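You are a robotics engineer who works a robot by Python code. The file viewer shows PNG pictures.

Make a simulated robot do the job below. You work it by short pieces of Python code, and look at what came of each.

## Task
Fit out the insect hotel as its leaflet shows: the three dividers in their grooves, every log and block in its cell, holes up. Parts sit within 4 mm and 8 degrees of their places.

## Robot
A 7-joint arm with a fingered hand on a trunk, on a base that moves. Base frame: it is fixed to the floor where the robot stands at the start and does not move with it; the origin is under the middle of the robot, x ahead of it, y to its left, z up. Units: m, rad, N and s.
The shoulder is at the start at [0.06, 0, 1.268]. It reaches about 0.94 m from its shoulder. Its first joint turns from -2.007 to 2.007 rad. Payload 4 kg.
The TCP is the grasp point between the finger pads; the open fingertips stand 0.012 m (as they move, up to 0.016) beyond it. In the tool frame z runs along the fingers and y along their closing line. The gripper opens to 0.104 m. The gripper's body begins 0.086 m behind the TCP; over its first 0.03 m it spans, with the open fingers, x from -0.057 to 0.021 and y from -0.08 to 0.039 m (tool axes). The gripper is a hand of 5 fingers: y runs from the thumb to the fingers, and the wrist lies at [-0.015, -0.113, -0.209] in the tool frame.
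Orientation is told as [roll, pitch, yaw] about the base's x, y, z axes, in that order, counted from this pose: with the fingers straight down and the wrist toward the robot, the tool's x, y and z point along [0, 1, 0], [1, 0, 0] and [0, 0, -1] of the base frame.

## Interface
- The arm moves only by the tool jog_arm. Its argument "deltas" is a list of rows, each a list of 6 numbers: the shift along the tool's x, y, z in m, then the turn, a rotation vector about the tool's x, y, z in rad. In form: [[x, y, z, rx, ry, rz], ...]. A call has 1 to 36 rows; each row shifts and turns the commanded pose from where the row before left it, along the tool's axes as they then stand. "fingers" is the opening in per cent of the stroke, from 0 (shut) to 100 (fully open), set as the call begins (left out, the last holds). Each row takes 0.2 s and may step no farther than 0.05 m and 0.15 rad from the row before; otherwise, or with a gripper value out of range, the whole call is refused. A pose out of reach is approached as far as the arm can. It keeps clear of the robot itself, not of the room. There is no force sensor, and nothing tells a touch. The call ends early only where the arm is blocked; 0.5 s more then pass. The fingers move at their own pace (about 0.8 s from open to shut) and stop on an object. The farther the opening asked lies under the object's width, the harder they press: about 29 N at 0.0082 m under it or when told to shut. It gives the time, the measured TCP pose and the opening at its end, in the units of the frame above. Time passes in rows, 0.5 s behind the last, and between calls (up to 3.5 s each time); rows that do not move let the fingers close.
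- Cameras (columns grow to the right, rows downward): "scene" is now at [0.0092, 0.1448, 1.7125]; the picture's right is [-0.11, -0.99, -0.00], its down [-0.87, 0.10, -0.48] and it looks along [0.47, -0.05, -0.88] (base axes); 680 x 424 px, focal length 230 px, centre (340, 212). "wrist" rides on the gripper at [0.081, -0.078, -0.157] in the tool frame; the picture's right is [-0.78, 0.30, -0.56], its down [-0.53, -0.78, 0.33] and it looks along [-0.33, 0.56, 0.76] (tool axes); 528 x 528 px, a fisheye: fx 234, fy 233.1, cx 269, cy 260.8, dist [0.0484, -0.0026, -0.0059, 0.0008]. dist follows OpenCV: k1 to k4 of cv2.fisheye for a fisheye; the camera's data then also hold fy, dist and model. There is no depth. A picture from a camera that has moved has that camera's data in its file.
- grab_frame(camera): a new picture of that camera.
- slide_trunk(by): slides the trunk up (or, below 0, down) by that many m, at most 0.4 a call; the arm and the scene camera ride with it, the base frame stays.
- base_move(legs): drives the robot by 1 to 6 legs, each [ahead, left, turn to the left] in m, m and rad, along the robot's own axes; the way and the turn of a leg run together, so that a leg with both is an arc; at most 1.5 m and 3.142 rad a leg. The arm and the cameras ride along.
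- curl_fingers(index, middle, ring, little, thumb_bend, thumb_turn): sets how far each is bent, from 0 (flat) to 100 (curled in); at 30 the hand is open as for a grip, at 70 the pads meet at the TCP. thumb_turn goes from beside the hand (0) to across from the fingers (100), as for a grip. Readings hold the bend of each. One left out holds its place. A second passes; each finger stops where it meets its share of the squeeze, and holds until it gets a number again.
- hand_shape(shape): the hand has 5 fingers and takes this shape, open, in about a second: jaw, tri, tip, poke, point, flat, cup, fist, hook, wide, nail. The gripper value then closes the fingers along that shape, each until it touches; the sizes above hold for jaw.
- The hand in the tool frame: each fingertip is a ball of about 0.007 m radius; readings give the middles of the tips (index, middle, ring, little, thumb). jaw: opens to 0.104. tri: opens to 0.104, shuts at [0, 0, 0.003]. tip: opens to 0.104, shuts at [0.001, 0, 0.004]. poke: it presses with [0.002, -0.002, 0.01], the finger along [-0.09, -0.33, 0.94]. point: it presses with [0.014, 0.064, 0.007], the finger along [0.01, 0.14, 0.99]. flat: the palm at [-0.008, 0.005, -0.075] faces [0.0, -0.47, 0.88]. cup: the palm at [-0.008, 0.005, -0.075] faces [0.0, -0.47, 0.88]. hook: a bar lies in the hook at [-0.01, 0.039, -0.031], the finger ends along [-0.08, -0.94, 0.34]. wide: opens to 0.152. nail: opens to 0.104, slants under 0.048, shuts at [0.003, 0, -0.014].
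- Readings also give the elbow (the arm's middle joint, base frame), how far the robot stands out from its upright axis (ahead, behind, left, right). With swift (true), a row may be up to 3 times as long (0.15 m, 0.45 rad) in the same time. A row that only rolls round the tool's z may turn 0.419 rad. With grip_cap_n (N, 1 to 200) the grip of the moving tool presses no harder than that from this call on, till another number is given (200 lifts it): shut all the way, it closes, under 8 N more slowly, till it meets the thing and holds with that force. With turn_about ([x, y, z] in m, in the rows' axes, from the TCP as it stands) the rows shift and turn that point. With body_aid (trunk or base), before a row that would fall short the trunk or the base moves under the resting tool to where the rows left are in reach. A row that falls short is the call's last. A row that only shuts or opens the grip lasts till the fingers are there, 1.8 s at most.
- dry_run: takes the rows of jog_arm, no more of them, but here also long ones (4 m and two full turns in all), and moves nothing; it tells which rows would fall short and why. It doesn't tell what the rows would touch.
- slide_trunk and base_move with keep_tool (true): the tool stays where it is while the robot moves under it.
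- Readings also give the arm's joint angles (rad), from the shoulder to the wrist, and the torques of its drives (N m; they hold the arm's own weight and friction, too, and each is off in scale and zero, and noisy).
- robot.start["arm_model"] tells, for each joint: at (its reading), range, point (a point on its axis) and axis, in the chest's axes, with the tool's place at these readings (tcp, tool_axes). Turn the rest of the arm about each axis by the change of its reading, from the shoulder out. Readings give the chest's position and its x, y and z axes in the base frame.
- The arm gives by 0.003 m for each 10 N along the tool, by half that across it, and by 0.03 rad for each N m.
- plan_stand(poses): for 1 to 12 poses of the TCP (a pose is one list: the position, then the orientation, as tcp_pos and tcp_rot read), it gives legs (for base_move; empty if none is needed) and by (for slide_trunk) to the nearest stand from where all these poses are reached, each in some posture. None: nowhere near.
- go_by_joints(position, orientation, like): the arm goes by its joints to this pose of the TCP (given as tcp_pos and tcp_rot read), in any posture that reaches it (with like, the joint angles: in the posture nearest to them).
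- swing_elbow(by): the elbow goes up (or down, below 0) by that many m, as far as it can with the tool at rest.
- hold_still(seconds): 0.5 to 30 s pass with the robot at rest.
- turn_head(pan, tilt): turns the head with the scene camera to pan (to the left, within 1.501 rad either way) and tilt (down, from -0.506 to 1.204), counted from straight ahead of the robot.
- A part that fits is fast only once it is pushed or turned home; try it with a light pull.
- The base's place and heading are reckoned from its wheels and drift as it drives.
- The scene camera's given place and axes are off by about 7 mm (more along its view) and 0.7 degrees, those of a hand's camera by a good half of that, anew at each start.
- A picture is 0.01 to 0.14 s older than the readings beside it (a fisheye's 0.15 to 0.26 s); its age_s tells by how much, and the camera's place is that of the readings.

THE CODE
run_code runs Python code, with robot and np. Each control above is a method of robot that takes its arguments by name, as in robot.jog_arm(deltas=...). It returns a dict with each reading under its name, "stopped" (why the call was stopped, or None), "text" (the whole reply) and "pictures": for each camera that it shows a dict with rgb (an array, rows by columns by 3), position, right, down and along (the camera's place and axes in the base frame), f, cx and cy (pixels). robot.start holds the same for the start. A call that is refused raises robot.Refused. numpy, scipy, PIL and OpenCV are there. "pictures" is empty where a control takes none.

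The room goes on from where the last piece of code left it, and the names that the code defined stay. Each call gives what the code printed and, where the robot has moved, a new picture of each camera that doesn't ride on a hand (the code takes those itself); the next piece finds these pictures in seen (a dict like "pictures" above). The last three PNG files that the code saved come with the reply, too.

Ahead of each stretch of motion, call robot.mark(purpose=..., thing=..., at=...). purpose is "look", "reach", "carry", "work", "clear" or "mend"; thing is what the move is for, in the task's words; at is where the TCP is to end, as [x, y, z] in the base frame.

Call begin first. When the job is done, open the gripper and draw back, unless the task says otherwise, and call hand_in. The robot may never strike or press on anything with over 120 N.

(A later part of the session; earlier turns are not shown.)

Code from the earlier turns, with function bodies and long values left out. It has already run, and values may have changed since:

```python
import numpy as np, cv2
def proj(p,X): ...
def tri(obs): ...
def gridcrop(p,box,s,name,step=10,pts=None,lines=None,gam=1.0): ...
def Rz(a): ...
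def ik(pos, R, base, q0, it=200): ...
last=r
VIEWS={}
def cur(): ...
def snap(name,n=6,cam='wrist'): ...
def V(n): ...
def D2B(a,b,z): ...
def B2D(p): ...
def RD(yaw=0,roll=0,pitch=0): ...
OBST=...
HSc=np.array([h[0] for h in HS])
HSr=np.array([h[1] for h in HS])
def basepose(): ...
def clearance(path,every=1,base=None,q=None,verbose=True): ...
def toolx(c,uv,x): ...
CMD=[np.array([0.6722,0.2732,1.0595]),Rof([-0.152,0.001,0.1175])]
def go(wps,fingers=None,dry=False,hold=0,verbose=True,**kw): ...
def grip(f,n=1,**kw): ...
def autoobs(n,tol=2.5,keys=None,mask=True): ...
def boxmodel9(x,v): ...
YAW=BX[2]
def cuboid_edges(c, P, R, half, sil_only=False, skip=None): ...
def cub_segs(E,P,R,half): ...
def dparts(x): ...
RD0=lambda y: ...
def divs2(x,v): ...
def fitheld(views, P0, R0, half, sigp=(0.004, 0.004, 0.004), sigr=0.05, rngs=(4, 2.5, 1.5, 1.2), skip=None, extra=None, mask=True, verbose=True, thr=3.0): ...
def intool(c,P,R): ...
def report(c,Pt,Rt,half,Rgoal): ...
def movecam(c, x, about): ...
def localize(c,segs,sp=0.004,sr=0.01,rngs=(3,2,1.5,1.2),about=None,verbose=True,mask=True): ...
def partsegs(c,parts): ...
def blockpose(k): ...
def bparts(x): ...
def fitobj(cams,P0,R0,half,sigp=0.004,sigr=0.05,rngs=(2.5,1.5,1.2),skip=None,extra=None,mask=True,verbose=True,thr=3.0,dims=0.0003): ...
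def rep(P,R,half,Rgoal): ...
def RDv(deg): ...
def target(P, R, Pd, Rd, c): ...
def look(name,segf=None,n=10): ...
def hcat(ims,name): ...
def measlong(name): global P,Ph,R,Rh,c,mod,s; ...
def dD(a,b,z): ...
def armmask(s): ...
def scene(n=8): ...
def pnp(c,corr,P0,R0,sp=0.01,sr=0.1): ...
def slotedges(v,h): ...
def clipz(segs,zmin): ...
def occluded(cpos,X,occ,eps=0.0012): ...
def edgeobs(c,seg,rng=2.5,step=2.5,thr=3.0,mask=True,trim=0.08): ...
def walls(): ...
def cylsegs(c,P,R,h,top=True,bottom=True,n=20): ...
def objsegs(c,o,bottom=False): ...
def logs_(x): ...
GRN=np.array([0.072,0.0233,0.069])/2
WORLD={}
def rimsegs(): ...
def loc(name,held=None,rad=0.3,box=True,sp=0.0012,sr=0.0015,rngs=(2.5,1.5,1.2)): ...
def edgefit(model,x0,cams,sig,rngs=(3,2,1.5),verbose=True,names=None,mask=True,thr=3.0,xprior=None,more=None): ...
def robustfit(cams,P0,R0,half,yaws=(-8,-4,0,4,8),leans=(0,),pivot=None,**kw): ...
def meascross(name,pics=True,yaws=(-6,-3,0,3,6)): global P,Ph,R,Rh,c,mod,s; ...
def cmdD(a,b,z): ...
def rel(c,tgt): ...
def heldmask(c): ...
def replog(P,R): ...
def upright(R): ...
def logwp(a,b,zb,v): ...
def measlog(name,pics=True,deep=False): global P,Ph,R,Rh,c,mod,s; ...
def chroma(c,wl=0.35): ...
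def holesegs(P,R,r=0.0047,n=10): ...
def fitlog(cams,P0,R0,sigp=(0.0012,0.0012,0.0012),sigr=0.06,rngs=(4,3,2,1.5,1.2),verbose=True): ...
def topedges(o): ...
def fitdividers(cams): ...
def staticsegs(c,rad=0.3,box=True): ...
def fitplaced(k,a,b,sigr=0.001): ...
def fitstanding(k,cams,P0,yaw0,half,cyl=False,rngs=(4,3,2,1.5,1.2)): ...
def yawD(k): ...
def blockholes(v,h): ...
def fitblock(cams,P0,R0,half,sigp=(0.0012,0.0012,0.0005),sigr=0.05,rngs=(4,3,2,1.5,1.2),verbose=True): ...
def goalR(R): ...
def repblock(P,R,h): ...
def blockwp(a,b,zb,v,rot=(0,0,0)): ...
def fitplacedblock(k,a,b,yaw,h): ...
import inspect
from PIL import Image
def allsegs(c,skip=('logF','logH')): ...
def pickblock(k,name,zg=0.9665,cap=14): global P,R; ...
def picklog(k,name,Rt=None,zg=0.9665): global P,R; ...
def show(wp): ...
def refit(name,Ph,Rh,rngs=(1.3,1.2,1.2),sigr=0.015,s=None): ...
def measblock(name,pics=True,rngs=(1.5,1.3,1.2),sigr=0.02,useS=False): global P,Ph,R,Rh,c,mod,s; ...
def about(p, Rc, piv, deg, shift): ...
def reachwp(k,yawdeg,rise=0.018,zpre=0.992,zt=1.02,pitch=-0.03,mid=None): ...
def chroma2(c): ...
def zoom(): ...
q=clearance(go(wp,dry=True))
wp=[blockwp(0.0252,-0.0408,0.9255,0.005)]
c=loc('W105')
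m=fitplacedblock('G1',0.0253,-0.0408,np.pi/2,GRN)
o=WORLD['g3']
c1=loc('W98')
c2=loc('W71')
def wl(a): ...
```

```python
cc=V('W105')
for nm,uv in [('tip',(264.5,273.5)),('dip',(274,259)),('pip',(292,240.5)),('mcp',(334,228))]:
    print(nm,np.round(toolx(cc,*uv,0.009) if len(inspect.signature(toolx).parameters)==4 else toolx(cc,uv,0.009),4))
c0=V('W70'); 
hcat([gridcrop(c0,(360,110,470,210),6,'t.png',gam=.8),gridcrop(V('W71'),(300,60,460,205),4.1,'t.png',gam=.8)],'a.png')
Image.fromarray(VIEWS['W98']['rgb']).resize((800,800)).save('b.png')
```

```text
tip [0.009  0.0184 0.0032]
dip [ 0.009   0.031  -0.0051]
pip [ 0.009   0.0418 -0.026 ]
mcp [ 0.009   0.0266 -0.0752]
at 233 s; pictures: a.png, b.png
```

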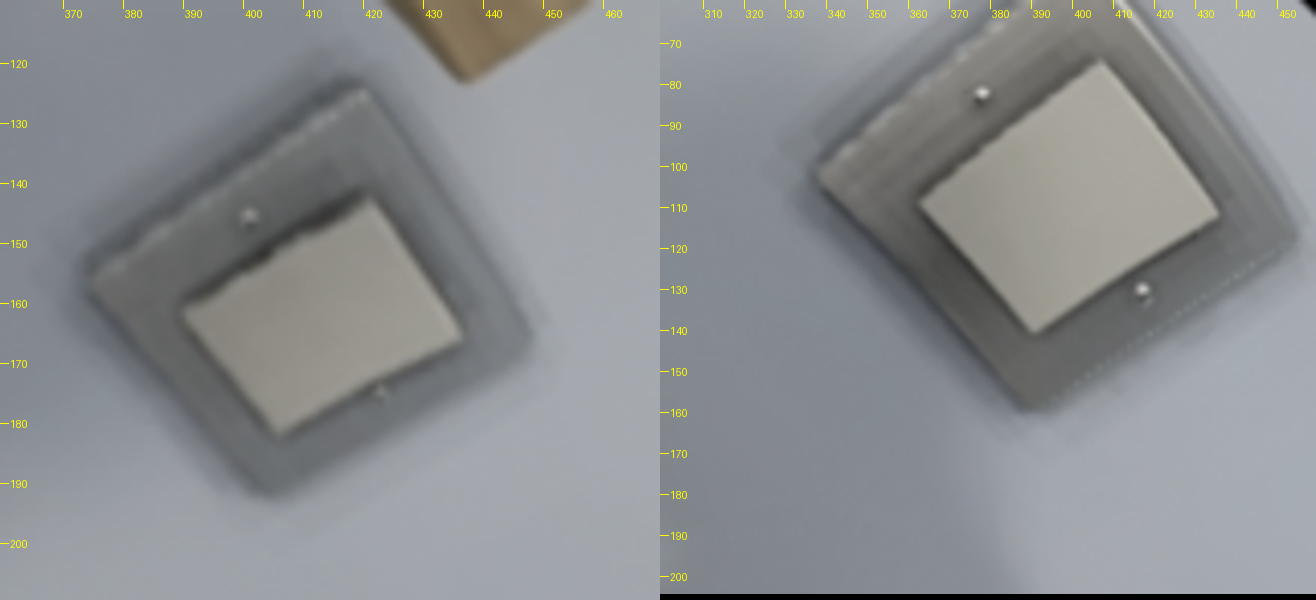

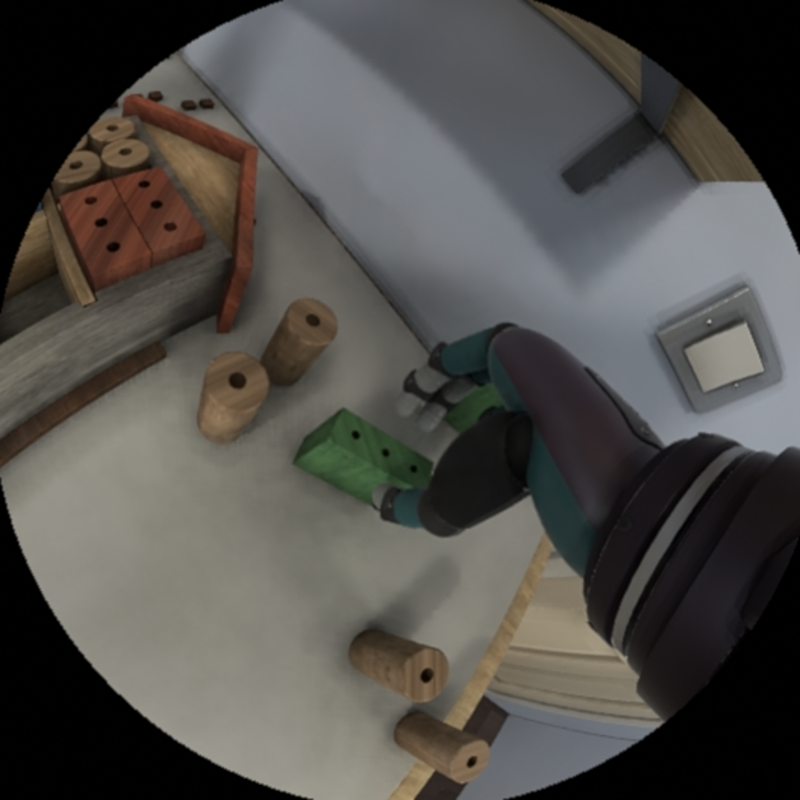

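```python
q70=dict(q) if isinstance(q,dict) else None
c0=V('W70'); c0['position']=c0['position']+dD(0,0,0.6)
c71=loc('W71'); c98=loc('W98')
gridcrop(c98,(425,180,528,280),7,'a.png',gam=.8)
for nm,a,b in [('screwL',(401,145.5),(378,82.3)),('screwR',(423,174.7),(417,130.2)),('rockBL',(389.7,161),(362.5,109)),('rockBR',(406,182.5),(391,141)),('plateBL',(374,157),(337.5,102.5)),('plateBR',(403,192.5),(388.5,160))]:
    X,e=tri([(c0,a),(c71,b)]); print(nm,B2D(X).round(4),e,proj(c98,X)[0].round(1))
```

```text
x=0.7(0.3) y=-0.1(0.2) z=-0.2(0.4) rx=1.8(1.4) ry=-0.6(1.2) rz=1.7(1.2) {'c': (119, 0.25)}
x=-0.8(0.1) y=0.3(0.1) z=0.8(0.2) rx=-0.5(0.9) ry=2.4(0.9) rz=-0.0(0.6) {'c': (293, 0.32)}
screwL [ 0.3114 -0.3262  1.1413] [array([-0.1,  0. ]), array([ 0.1, -0. ])] [468.5 211.9]
screwR [ 0.3124 -0.388   1.1413] [array([-0.3,  0.1]), array([ 0.5, -0.1])] [486.2 253.5]
rockBL [ 0.3118 -0.3365  1.1121] [array([-0.4,  0.2]), array([ 0.6, -0.4])] [451.2 229.1]
rockBR [ 0.3018 -0.3774  1.1134] [array([-0.2,  0.1]), array([ 0.3, -0.1])] [465.3 259.2]
plateBL [ 0.3077 -0.3148  1.0988] [array([-0.2,  0.1]), array([ 0.3, -0.2])] [434.3 220.2]
plateBR [ 0.3111 -0.3965  1.0969] [array([-0.3,  0.2]), array([ 0.5, -0.2])] [458.3 271.6]
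at 233 s; pictures: a.png
```

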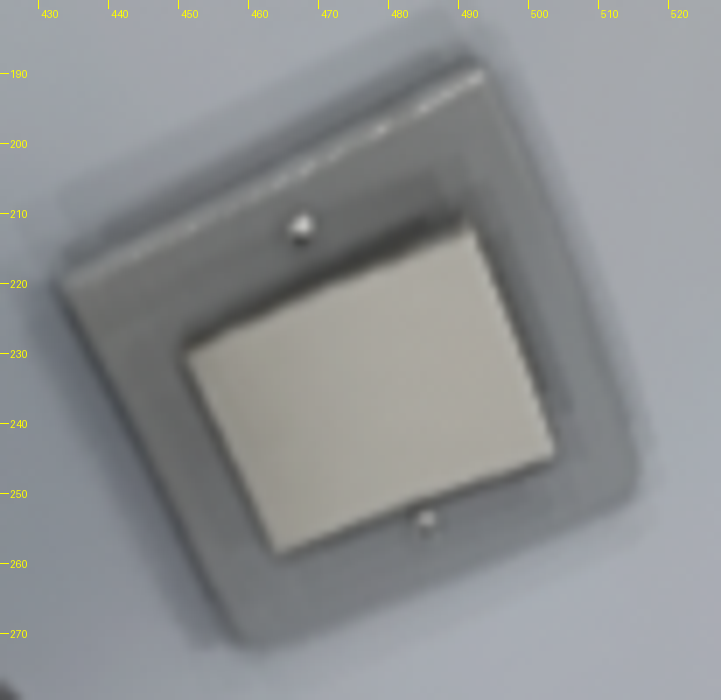

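```python
OBST['switch']=([0.303,-0.40,1.097],[0.33,-0.313,1.185]); OBST['wall']=([0.319,-2,0],[0.6,2,3])
o=WORLD['g3']; Rg=RD(np.radians(11.7),0,np.radians(-17)); print((Rg.T@Rz(YAW)).round(3))
u=RD0(np.radians(11.7))[:,0]
pg=np.r_[o[0][:2],0.986]-u*0.006
wp=[(CMD[0]+[0,0,0.016],CMD[1],0.02),(D2B(0.07,-0.20,1.012),RD(np.radians(5),0,np.radians(-9))),(D2B(0.19,-0.295,1.0),Rg),(pg,Rg,0.02)]
show(wp); q=clearance(go(wp,dry=True))
q=clearance([(np.r_[o[0][:2],0.9625]-u*0.002,Rg)],q=q)
```

```text
[[-0.203  0.979  0.   ]
 [ 0.936  0.194  0.292]
 [ 0.286  0.059 -0.956]]
[  28.1  -37.3 1007.9] [ 0.2  1.  -0.1]
[  70. -200. 1012.] [ 0.3 -7.3  5. ]
[ 190. -295. 1000.] [  1.6 -15.2  11.6]
[ 264.2 -296.5  986. ] [  1.6 -15.2  11.6]
14 every row is in reach
{'shelf': (0.046, 11, 4), 'wall': (0.007, 13, 16), 'switch': (0.023, 13, 7)} ik err 0.0 q end [ 0.95  1.51  0.96  0.86 -0.17  0.42 -1.13] elbow D [-0.21 -0.28  1.29]
{'wall': (0.003, 0, 16), 'switch': (0.037, 0, 7)} ik err 0.0 q end [ 0.93  1.56  0.97  0.81 -0.18  0.42 -1.16] elbow D [-0.21 -0.28  1.27]
at 233 s; pictures: scene
```

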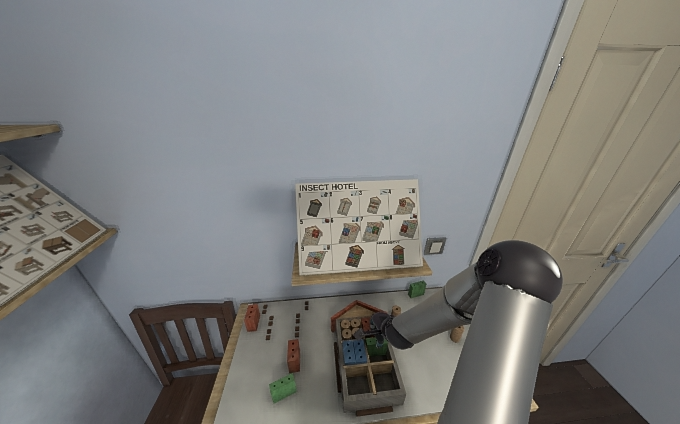

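```python
robot.mark(purpose='reach',thing='green block',at=[float(v) for v in np.r_[o[0][:2],0.9625]])
go(wp,fingers=34)
snap('W106',8); c=loc('W106',rad=0.35,sp=0.002,sr=0.003,rngs=(3,2,1.5,1.2))
print((B2D(c['tt'])*1e3).round(1),last['fingertips'])
gridcrop(c,(130,150,400,420),3.6,'a.png',gam=.7,lines=allsegs(c,skip=('r1','r3','g1')))
```

```text
t 236.9 D [ 263.  -297.6  989. ] err mm [-1.2 -1.1  3. ] deg [ 0.37 -0.17  0.17] gap 0.0354 
 q [0.974, 1.508, 0.991, 0.887, -0.23, 0.419, -1.094] tau [-0.2, -24.31, 5.52, -2.75, 0.48, -0.6, 0.03] elbow [-0.22 -0.29  1.29]
x=1.5(0.4) y=-0.2(0.4) z=2.1(0.7) rx=0.7(2.7) ry=0.4(2.2) rz=-0.5(2.9) {'c': (55, 0.23)}
[ 260.8 -296.7  986.8] [[0.01, 0.0248, 0.0041], [-0.0083, 0.0252, 0.003], [-0.0247, -0.0071, -0.0557], [-0.0368, -0.0083, -0.0613], [-0.0003, -0.0258, 0.0034]]
at 237 s; pictures: scene, a.png
```

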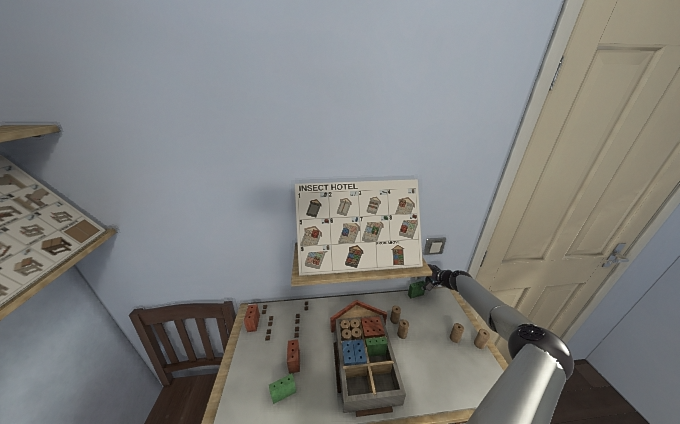

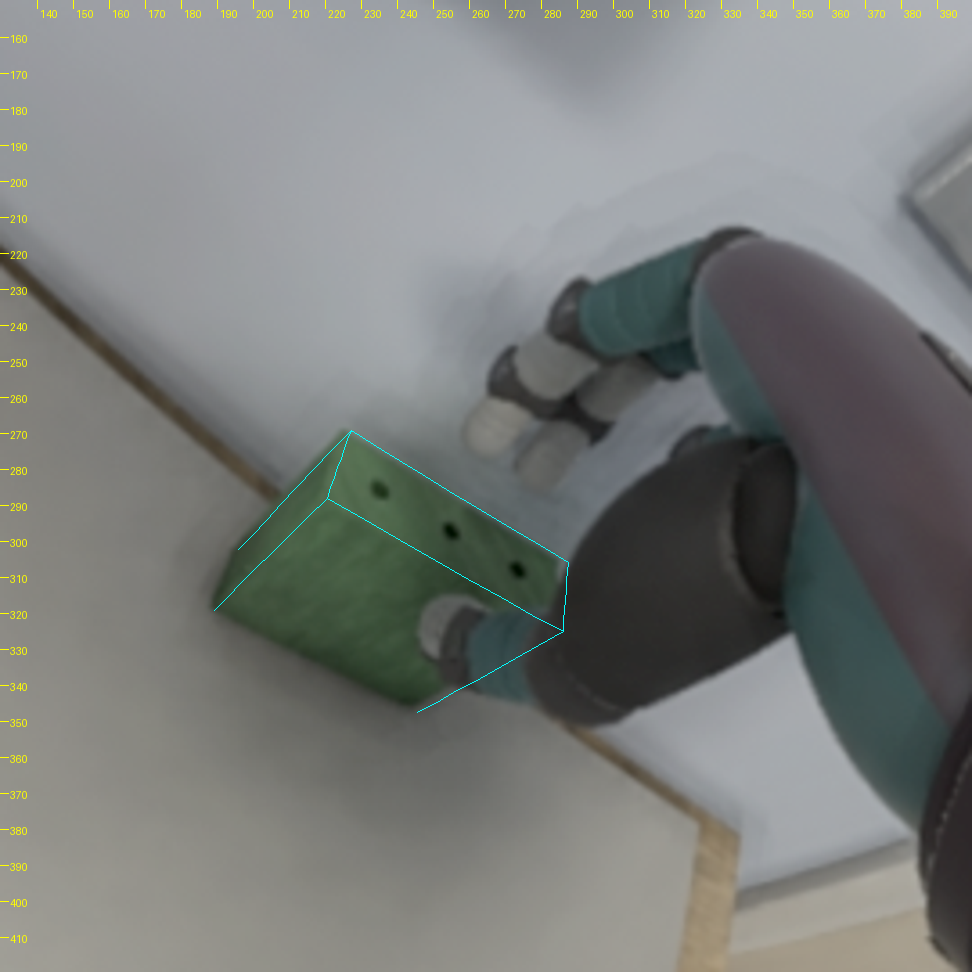

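```python
c=V('W106'); c['mask']=heldmask(c); c['occ']=[]
o=WORLD['g3']; HB=GRN
P,R,mod=fitblock({'W':c},o[0],o[1],HB,sigp=(.003,.003,.002),sigr=[0.002,0.002,0.05],rngs=(4,3,2,1.5,1.2)); repblock(P,R,HB)
print('tool',(B2D(c['tt'])*1e3).round(1),'cmd',(B2D(CMD[0])*1e3).round(1))
top=P+R[:,2]*HB[2]; Ru=RD0(np.radians(11.7)); print('top rel. tool (along closing, left, up)',((top-c['tt'])@Ru*1e3).round(1))
gridcrop(c,(170,220,330,380),6,'a.png',gam=.7,lines=mod('W'))
```

```text
a=3.1(0.3) b=1.1(0.1) z=-0.5(0.3) ra=1.0(1.6) rb=0.3(1.7) rz=5.6(3.6) {'W': (172, 0.33)}
block top [273.2, -294.2, 967.0] bottom [273.2, -294.1, 898.0] rot [ 0.06  0.01 12.07] | bottom a 254.3 292.1 b -331.7 -256.5 z 897.9 898.0
tool [ 262.3 -297.   988.9] cmd [ 264.2 -296.5  986. ]
top rel. tool (along closing, left, up) [ 11.3   0.6 -22. ]
at 237 s; pictures: a.png
```

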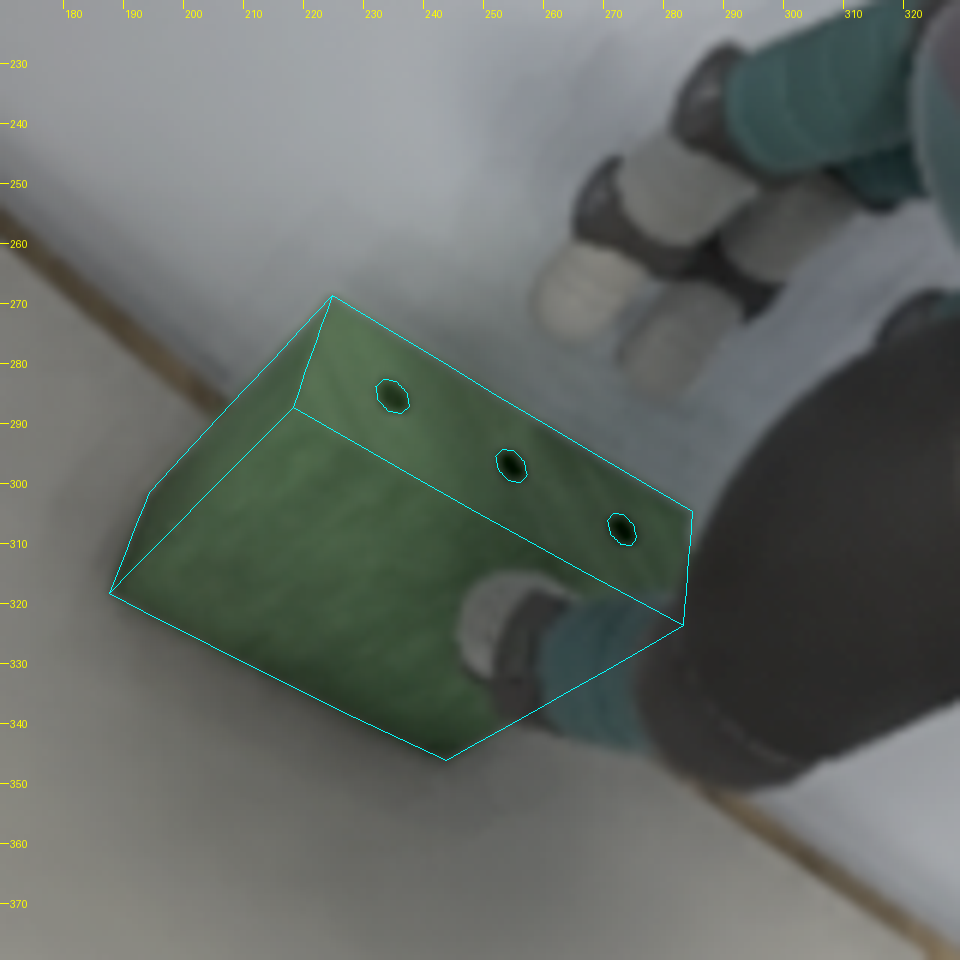

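```python
WORLD['g3']=(P,R,HB)
p0=CMD[0].copy(); u=Ru[:,0]; l=Ru[:,1]; Rg=RD(np.radians(12),0,np.radians(-18.5))
wp=[(p0+u*0.0068+l*0.0005+[0,0,-0.008],Rg,0.008),(p0+u*0.0075+l*0.0005+[0,0,-0.0258],Rg,0.008)]
show(wp); go(wp)
snap('W107',8); c=V('W107'); c['mask']=heldmask(c); c['occ']=[]
P,R,mod=fitblock({'W':c},P,R,HB,sigp=(.003,.003,.001),sigr=[0.01,0.01,0.05],rngs=(3,2,1.5,1.2)); repblock(P,R,HB)
top=P+R[:,2]*HB[2]; print('top rel. tool (along closing, left, up)',((top-c['tt'])@Ru*1e3).round(1),last['fingertips'])
gridcrop(c,(170,220,330,380),6,'a.png',gam=.7,lines=mod('W'))
```

```text
[ 270.8 -294.6  978. ] [  1.8 -16.7  11.9]
[ 271.5 -294.5  960.2] [  1.8 -16.7  11.9]
t 238.4 D [ 270.4 -296.6  963.4] err mm [-1.1 -2.1  3.2] deg [-0.08 -0.14 -0.09] gap 0.0354 
 q [0.962, 1.587, 1.033, 0.838, -0.236, 0.4, -1.168] tau [0.54, -23.81, 5.89, -2.49, 0.42, -0.52, -0.04] elbow [-0.22 -0.28  1.26]
a=-1.3(0.5) b=-1.3(0.1) z=-1.1(0.4) ra=-5.4(2.4) rb=-11.5(4.0) rz=-2.8(4.2) {'W': (160, 0.28)}
block top [271.9, -295.4, 965.8] bottom [272.7, -295.7, 896.8] rot [-0.32 -0.61 11.91] | bottom a 253.9 291.5 b -333.4 -258.1 z 896.5 897.2
top rel. tool (along closing, left, up) [2.6 0.2 3.1] [[0.01, 0.0248, 0.0041], [-0.0083, 0.0252, 0.003], [-0.0247, -0.0071, -0.0557], [-0.0368, -0.0083, -0.0613], [-0.0003, -0.0258, 0.0034]]
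at 238 s; pictures: scene, a.png
```

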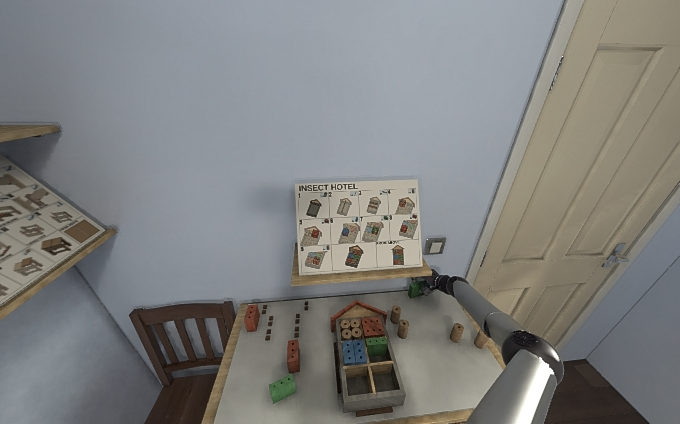

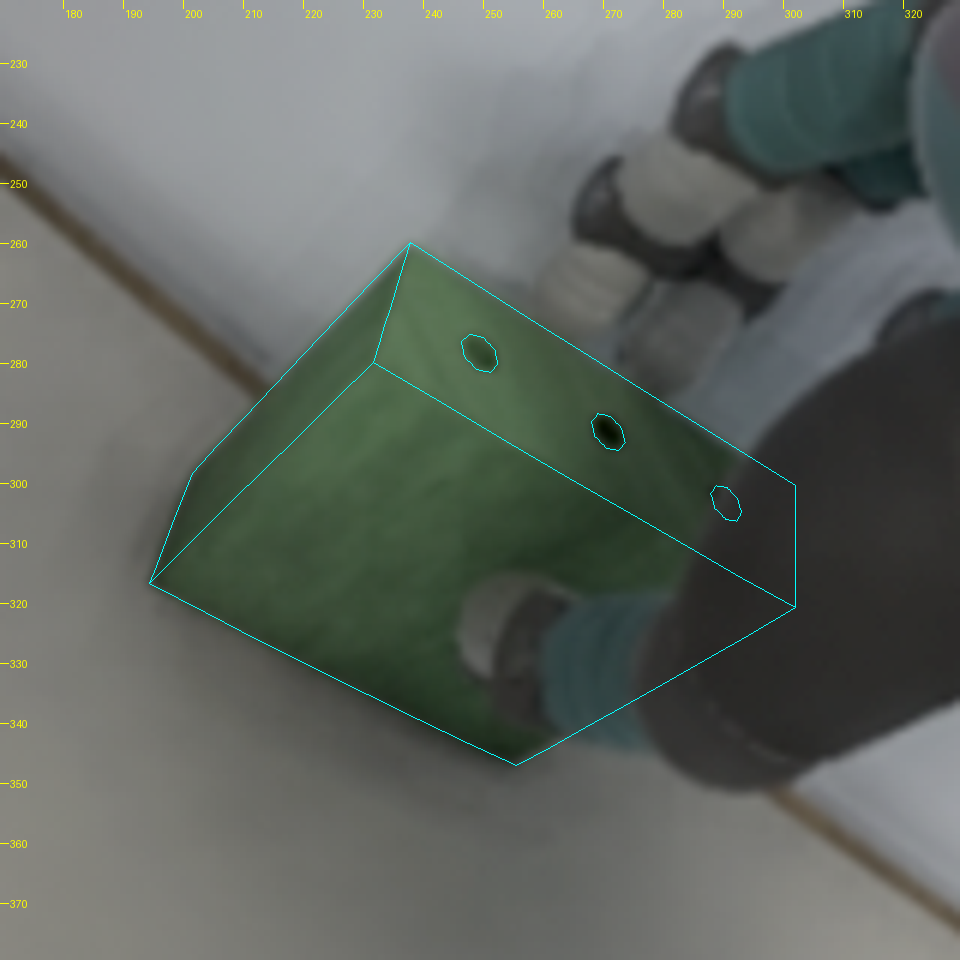

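```python
go([(CMD[0]+u*0.0005+[0,0,-0.0045],CMD[1],0.005)],verbose=False)
grip(0,grip_cap_n=14)
snap('W108',8); c=V('W108'); c['mask']=heldmask(c); c['occ']=[]
P,R,mod=fitblock({'W':c},P,R,HB,sigp=(.003,.003,.001),sigr=[0.02,0.05,0.05],rngs=(4,3,2,1.5,1.2)); repblock(P,R,HB)
top=P+R[:,2]*HB[2]; print('top rel. tool (along closing, left, up)',((top-c['tt'])@Ru*1e3).round(1),last['fingertips'])
Ph,Rh=intool(c,P,R)
gridcrop(c,(170,220,330,380),6,'a.png',gam=.7,lines=mod('W'))
```

```text
t 240.3 gap 0.0219 bend [62.0, 63.0, 97.0, 98.0, 62.0, 100.0] tips [[0.0087, 0.0171, 0.0048], [-0.0083, 0.0165, 0.0033], [-0.0001, -0.0172, 0.0015]] D [ 269.8 -296.7  956.5] None
a=0.1(0.6) b=-0.9(0.1) z=0.5(0.4) ra=18.2(2.3) rb=-62.4(4.8) rz=-9.1(4.5) {'W': (160, 0.36)}
block top [272.1, -296.3, 966.3] bottom [277.1, -295.4, 897.5] rot [ 0.35 -4.28 11.37] | bottom a 258.7 295.6 b -333.0 -257.8 z 896.6 898.4
top rel. tool (along closing, left, up) [ 2.  -0.1  9.4] [[0.0087, 0.0171, 0.0048], [-0.0083, 0.0165, 0.0033], [-0.0249, -0.0071, -0.0587], [-0.0364, -0.0075, -0.0654], [-0.0001, -0.0172, 0.0015]]
at 240 s; pictures: scene, a.png
```

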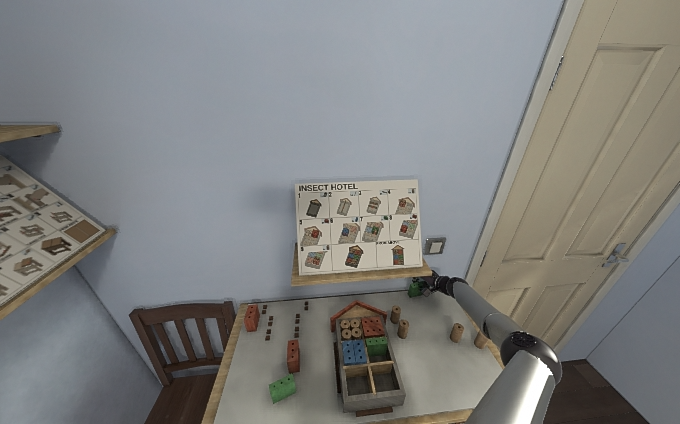

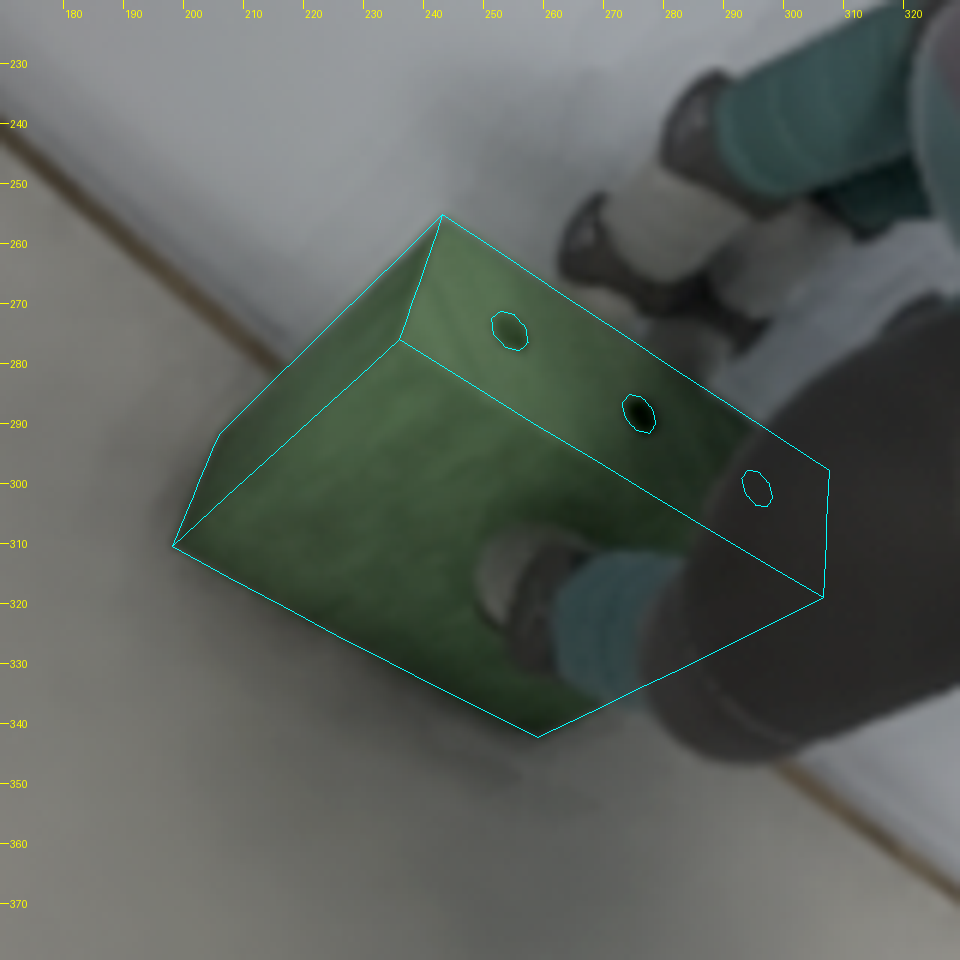

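```python
WORLD.pop('g3')
p0=CMD[0].copy()
h=blockwp(-0.006,-0.0436,0.987,0.02,rot=(-4,0,0))
wp=[(p0+dD(-4,0,14),CMD[1],0.015),(p0+dD(-70,0,40),CMD[1]),(D2B(0.085,-0.26,1.042),h[1]),(h[0]+dD(10,-80,3),h[1]),h]
show(wp); assert np.linalg.norm(B2D(h[0])-[-0.006,-0.04,1.045])<0.015
clearance(go(wp,dry=True))
robot.mark(purpose='carry',thing='green block',at=[float(v) for v in D2B(0.0,-0.041,0.99)])
go(wp)
measblock('W109',rngs=(5,3,2,1.5,1.2),sigr=0.06)
```

```text
[ 268.  -294.4  969.7] [  1.8 -16.7  11.9]
[ 202.  -294.4  995.7] [  1.8 -16.7  11.9]
[  85. -260. 1042.] [ -3.8 -12.5   1. ]
[   3.2 -117.1 1048.4] [ -3.8 -12.5   1. ]
[  -6.8  -37.1 1045.4] [ -3.8 -12.5   1. ]
16 every row is in reach
{'shelf': (0.043, 6, 13), 'wall': (0.002, 0, 16), 'switch': (0.038, 0, 7)} ik err 0.0 q end [ 1.    0.81  0.87  2.4   0.27 -0.74 -0.9 ] elbow D [-0.28 -0.21  1.51]
t 244.7 D [  -9.1  -37.7 1045.7] err mm [-2.3 -0.6  0.3] deg [-0.23 -0.37 -0.14] gap 0.0205 
 q [0.993, 0.794, 0.859, 2.402, 0.244, -0.737, -0.876] tau [-0.37, -11.98, 3.2, -1.96, -0.56, -0.93, -0.05] elbow [-0.28 -0.21  1.51]
x=-0.1(0.1) y=1.7(0.1) z=-0.9(0.1) rx=-1.3(0.7) ry=-4.2(0.7) rz=1.3(0.3) {'c': (716, 0.24)}
a=-0.1(0.3) b=-0.6(0.2) z=0.0(0.3) ra=6.7(2.9) rb=-1.8(3.3) rz=40.2(4.0) {'W': (162, 0.45)}
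block top [-5.9, -40.3, 1056.6] bottom [-5.6, -44.6, 987.7] rot [-3.57 -0.14  2.23] | bottom a -18.6 7.4 b -80.9 -8.2 z 985.5 990.0
in tool [-0.0005 -0.0036  0.0252] [-0.007  0.243 -0.97 ] tool D [  -8.5  -40.2 1047.4] cmd [  -6.8  -37.1 1045.4] gap 0.0205
at 245 s; pictures: scene, a.png
```

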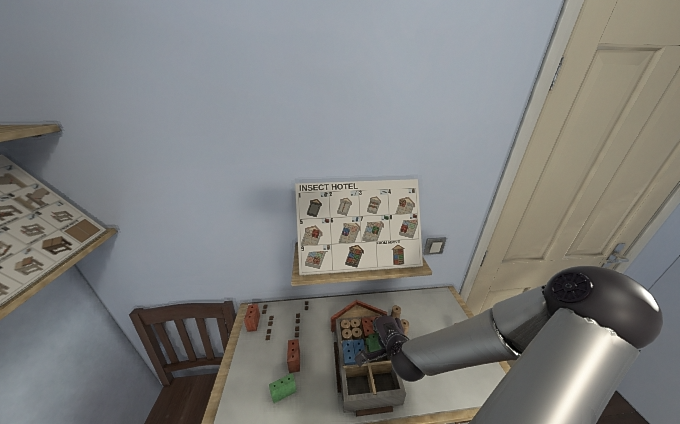

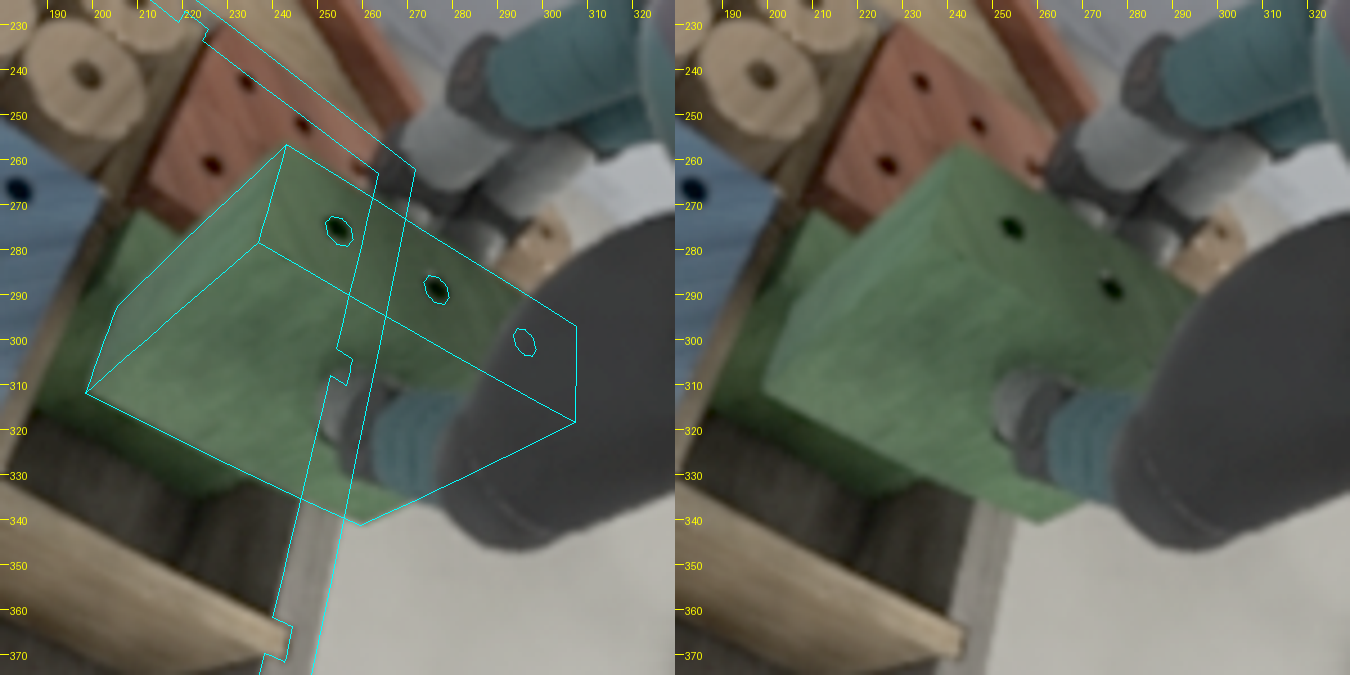

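```python
wp=[blockwp(-0.005,-0.0440,0.974,0.008,rot=(-4.2,0,0)),blockwp(-0.0045,-0.0435,0.9668,0.005,rot=(-4.2,0,0)),blockwp(-0.004,-0.0388,0.9663,0.003,rot=(-4.2,0,0))]
show(wp); go(wp); measblock('W110',pics=False,rngs=(2.5,1.5,1.2)); zoom()
```

```text
[  -6.   -35.7 1031.6] [ -4.7 -12.3  -1.1]
[  -5.5  -35.2 1024.4] [ -4.7 -12.3  -1.1]
[  -5.   -30.5 1023.9] [ -4.7 -12.3  -1.1]
t 246.3 D [  -6.6  -33.3 1024.9] err mm [-1.6 -2.8  1. ] deg [-0.11 -0.26  0.02] gap 0.0205 
 q [0.908, 0.885, 0.805, 2.386, 0.26, -0.855, -0.88] tau [-0.32, -12.87, 3.62, -1.19, -0.49, -0.76, 0.0] elbow [-0.25 -0.21  1.49]
x=-0.0(0.0) y=1.3(0.0) z=0.5(0.1) rx=-2.5(0.5) ry=-4.8(0.7) rz=-0.2(0.2) {'c': (769, 0.25)}
a=-0.2(0.3) b=0.4(0.2) z=-0.2(0.3) ra=-12.8(2.9) rb=-3.8(3.2) rz=-3.6(3.3) {'W': (151, 0.37)}
block top [-3.9, -34.1, 1032.9] bottom [-3.8, -39.8, 964.2] rot [-4.75 -0.13  0.08] | bottom a -15.5 7.9 b -75.7 -3.9 z 961.2 967.2
in tool [-0.0005 -0.0037  0.0254] [ 0.006  0.239 -0.971] tool D [  -6.3  -34.4 1023.9] cmd [  -5.   -30.5 1023.9] gap 0.0205
at 246 s; pictures: scene, a.png
```

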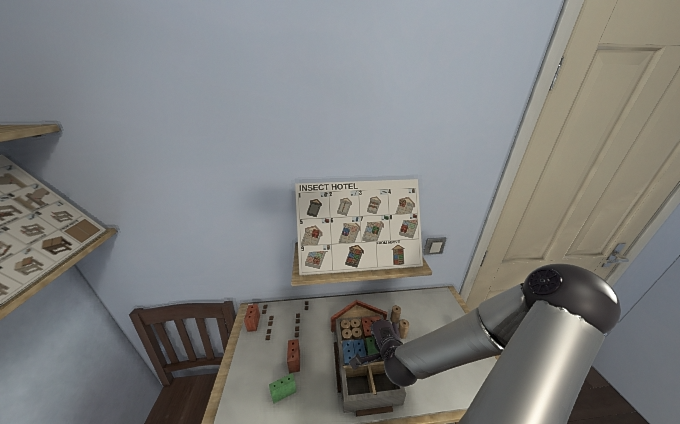

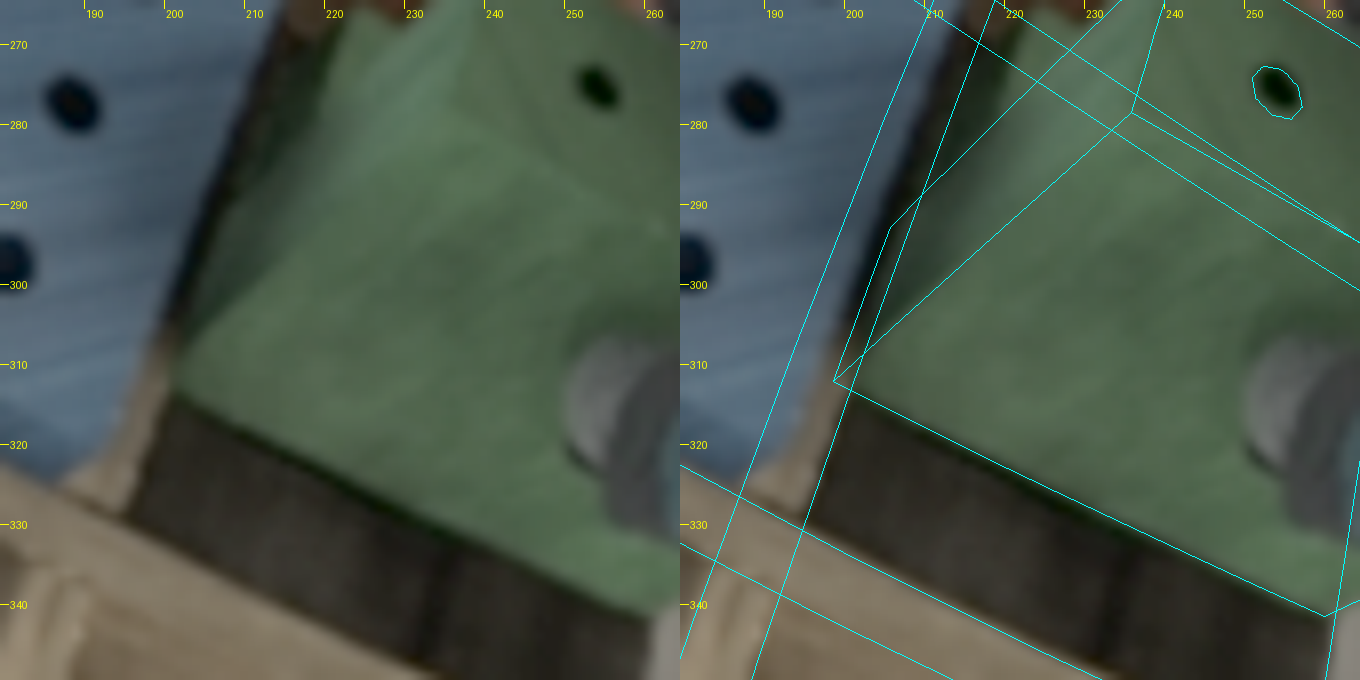

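```python
wp=[blockwp(-0.0038,-0.0400,0.960,0.004,rot=(-4.2,0,0)),blockwp(-0.003,-0.0415,0.952,0.005),blockwp(0.0003,-0.0413,0.939,0.007)]
show(wp); go(wp); measblock('W111')
```

```text
[  -4.9  -31.3 1019.8] [ -4.1 -12.2  -1.3]
[  -4.1  -37.2 1012. ] [  0.1 -12.1  -1.7]
[ -0.8 -37.  999. ] [  0.1 -12.1  -1.7]
t 248.0 D [ -1.2 -39.2 999.7] err mm [-0.5 -2.3  0.7] deg [-0.03 -0.36  0.04] gap 0.0204 
 q [0.967, 1.0, 0.775, 2.337, 0.127, -0.82, -0.836] tau [-0.73, -13.35, 3.86, -0.52, -0.66, -0.7, 0.02] elbow [-0.25 -0.24  1.46]
x=-0.1(0.0) y=1.8(0.0) z=-0.1(0.1) rx=-3.6(0.5) ry=-3.2(0.7) rz=-0.9(0.2) {'c': (772, 0.27)}
a=0.3(0.4) b=0.7(0.2) z=-0.2(0.3) ra=-24.6(3.9) rb=-9.4(3.7) rz=-20.1(4.3) {'W': (130, 0.43)}
block top [1.7, -40.0, 1008.8] bottom [2.6, -41.6, 939.8] rot [-1.28 -0.74 -1.18] | bottom a -9.8 15.0 b -77.8 -5.4 z 938.9 940.8
in tool [-0.0007 -0.0032  0.0257] [ 0.03   0.229 -0.973] tool D [  -1.   -40.3 1000. ] cmd [ -0.8 -37.  999. ] gap 0.0204
at 248 s; pictures: scene, a.png
```

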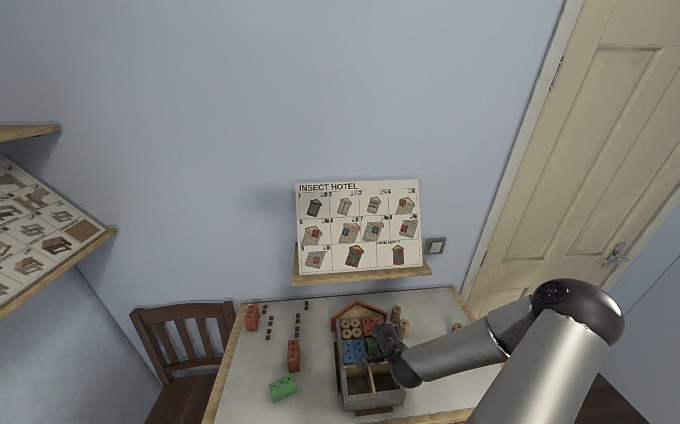

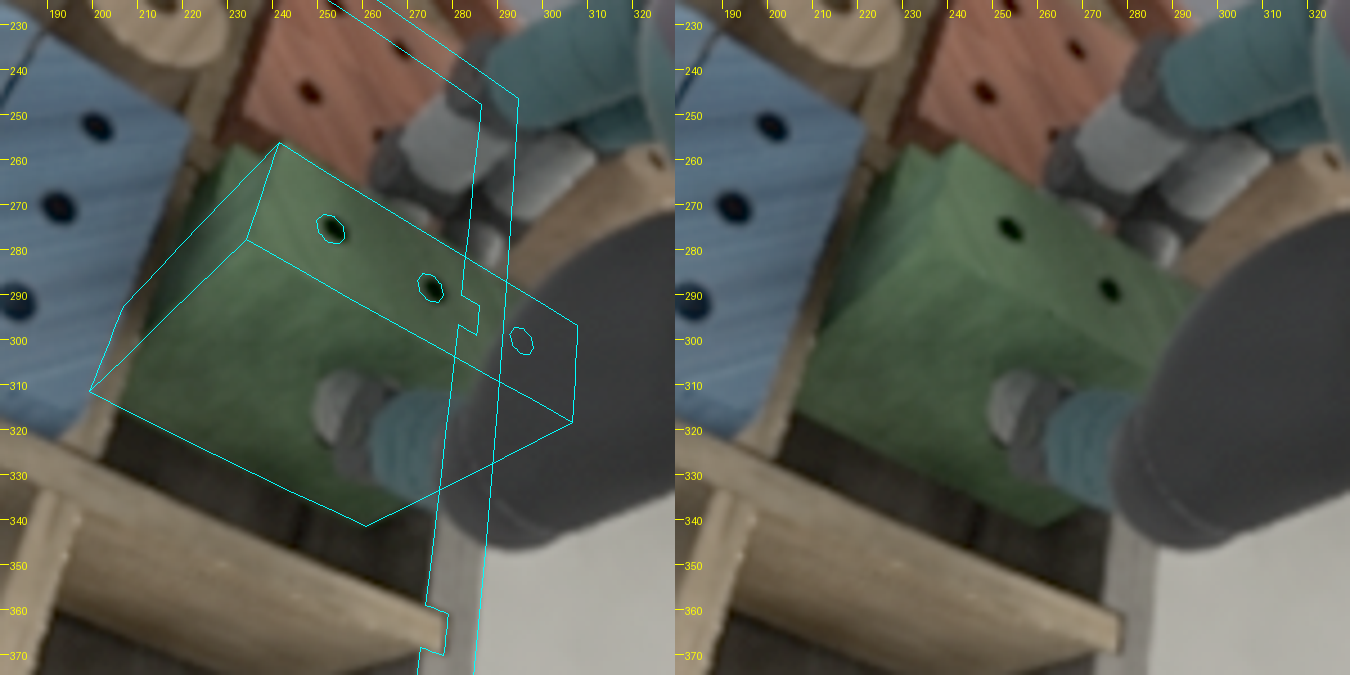

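```python
go([(CMD[0]+dD(-0.2,-0.8,-9.8),CMD[1],0.005)])
robot.mark(purpose='clear',thing='green block',at=[float(v) for v in CMD[0]+[0,0,0.02]])
grip(28)
snap('W112',8); c=loc('W112'); m=fitplacedblock('G2',0.0015,-0.0408,np.pi/2,GRN)
hcat([gridcrop(c,(180,205,340,375),4,'t.png',gam=.6,lines=m+rimsegs()),gridcrop(c,(180,205,340,375),4,'t.png',gam=.6)],'a.png')
```

```text
t 248.9 D [ -1.3 -39.9 989.2] err mm [-0.3 -2.1 -0. ] deg [-0.03 -0.36  0.04] gap 0.0204 
 q [0.972, 1.045, 0.764, 2.327, 0.105, -0.841, -0.852] tau [-0.24, -14.16, 3.94, -0.36, -0.64, -0.85, -0.01] elbow [-0.24 -0.25  1.45]
t 250.3 gap 0.0307 bend [59.0, 59.0, 97.0, 97.0, 59.0, 100.0] tips [[0.0072, 0.0222, 0.0037], [-0.0086, 0.0206, 0.0031], [-0.0003, -0.0217, 0.003]] D [ -1.3 -39.8 989.3] None
x=0.4(0.0) y=1.4(0.0) z=-0.0(0.1) rx=-3.1(0.5) ry=-1.1(0.6) rz=-0.2(0.2) {'c': (801, 0.23)}
G2 block top [1.7, -40.8, 978.6] bottom [1.7, -40.8, 909.6] rot [ 0.    0.01 -0.69] | bottom a -10.4 13.8 b -76.9 -4.7 z 909.6 909.6
at 250 s; pictures: scene, a.png
```

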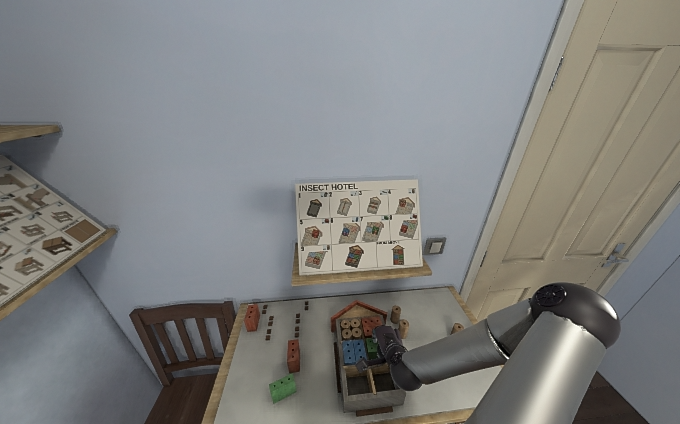

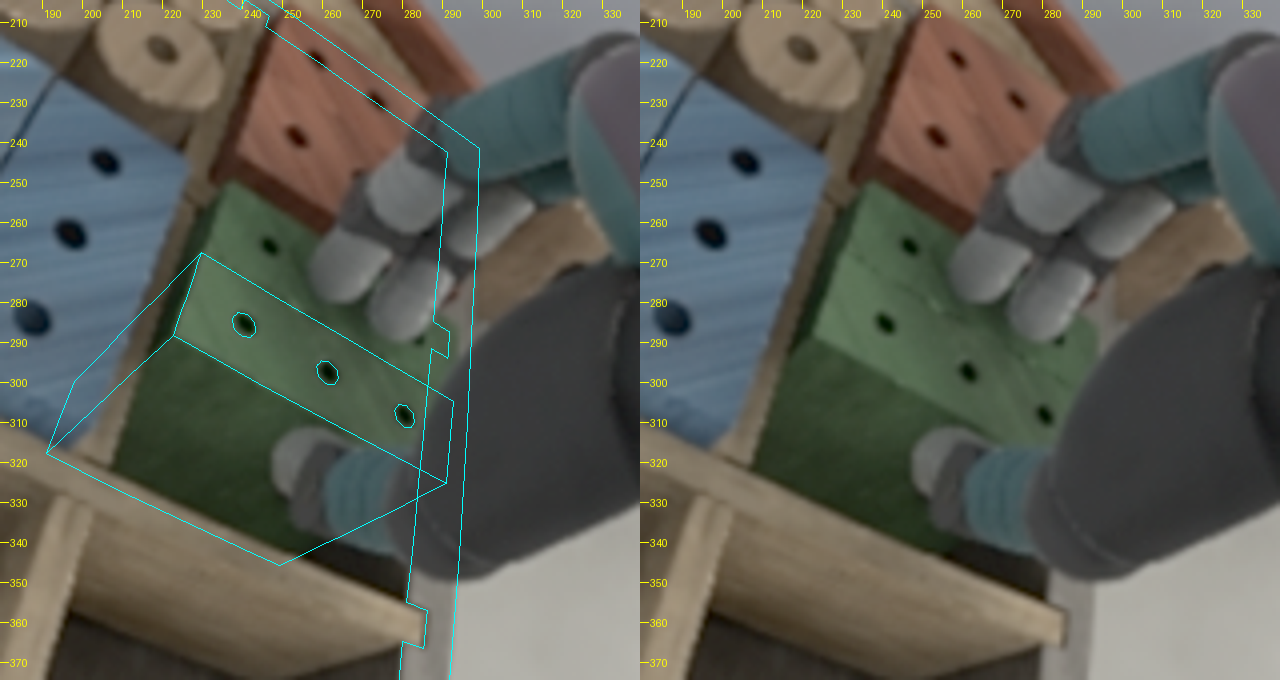

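```python
wp=reachwp('g1',19,rise=0.024,zpre=0.99); show(wp)
q=clearance(go(wp,dry=True))
q=clearance([(np.r_[WORLD['g1'][0][:2],0.966],wp[-1][1])],q=q)
for pos,y in [(D2B(-0.064,0.272,1.05),19),(D2B(-0.04,0.1,1.055),0),(D2B(-0.024,-0.04,1.055),0),(D2B(-0.024,-0.04,0.99),0)]:
    q,e,pts=ik(pos,RD(np.radians(y),0,-0.03),basepose(),q); print(q.round(2),round(e,4),B2D(pts[3]).round(2))
```

```text
[  -1.   -37.8 1013.2] [  0.1 -12.1  -1.7]
[ -62.   260.2 1014. ] [-0. -0. 19.]
[-64.4 272.  990. ] [-0. -0. 19.]
12 every row is in reach
{} ik err 0.0 q end [ 0.09  1.05  0.93  2.15  0.87 -0.94 -1.06] elbow D [-0.11 -0.02  1.44]
{} ik err 0.0 q end [ 0.07  1.12  0.89  2.13  0.8  -0.97 -1.03] elbow D [-0.1  -0.02  1.42]
[ 0.16  0.89  1.06  2.18  1.09 -0.89 -1.2 ] 0.0 [-0.15 -0.04  1.49]
[ 0.62  0.74  1.04  2.35  1.01 -0.78 -1.08] 0.0 [-0.22 -0.13  1.53]
[ 1.06  0.69  0.95  2.32  0.76 -0.42 -1.24] 0.0 [-0.31 -0.19  1.54]
[ 1.02  0.98  0.88  2.29  0.53 -0.62 -1.2 ] 0.0 [-0.26 -0.24  1.46]
at 250 s; pictures: scene
```

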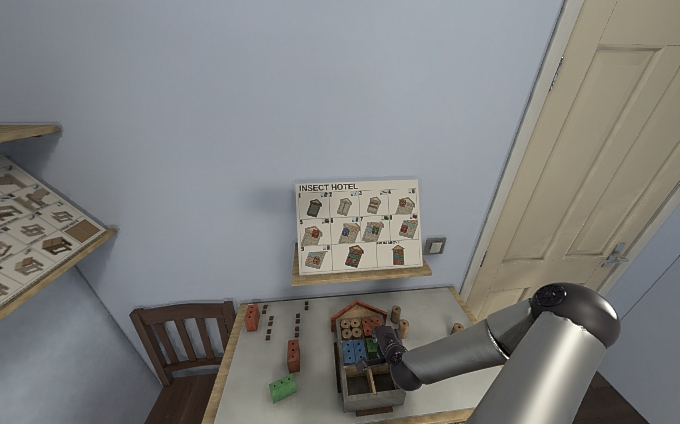

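```python
robot.mark(purpose='reach',thing='green block',at=[float(v) for v in np.r_[WORLD['g1'][0][:2],0.9665]])
go(wp,fingers=39)
snap('W113',8); c=loc('W113',rad=0.35,sp=0.002,sr=0.003,rngs=(3,2,1.5,1.2))
print((B2D(c['tt'])*1e3).round(1))
gridcrop(c,(130,130,430,430),3.3,'a.png',gam=.7,lines=allsegs(c,skip=()))
```

```text
t 254.0 D [-64.6 269.6 992.5] err mm [-0.2 -2.4  2.5] deg [ 0.   -0.18 -0.24] gap 0.0411 
 q [0.089, 1.037, 0.934, 2.168, 0.878, -0.946, -1.051] tau [0.64, -15.44, 4.6, -1.16, -0.62, -0.35, 0.03] elbow [-0.12 -0.02  1.44]
x=-0.8(0.1) y=1.2(0.1) z=1.7(0.1) rx=3.1(0.4) ry=4.5(0.8) rz=1.5(0.2) {'c': (381, 0.15)}
[-64.7 268.8 990.2]
at 254 s; pictures: scene, a.png
```

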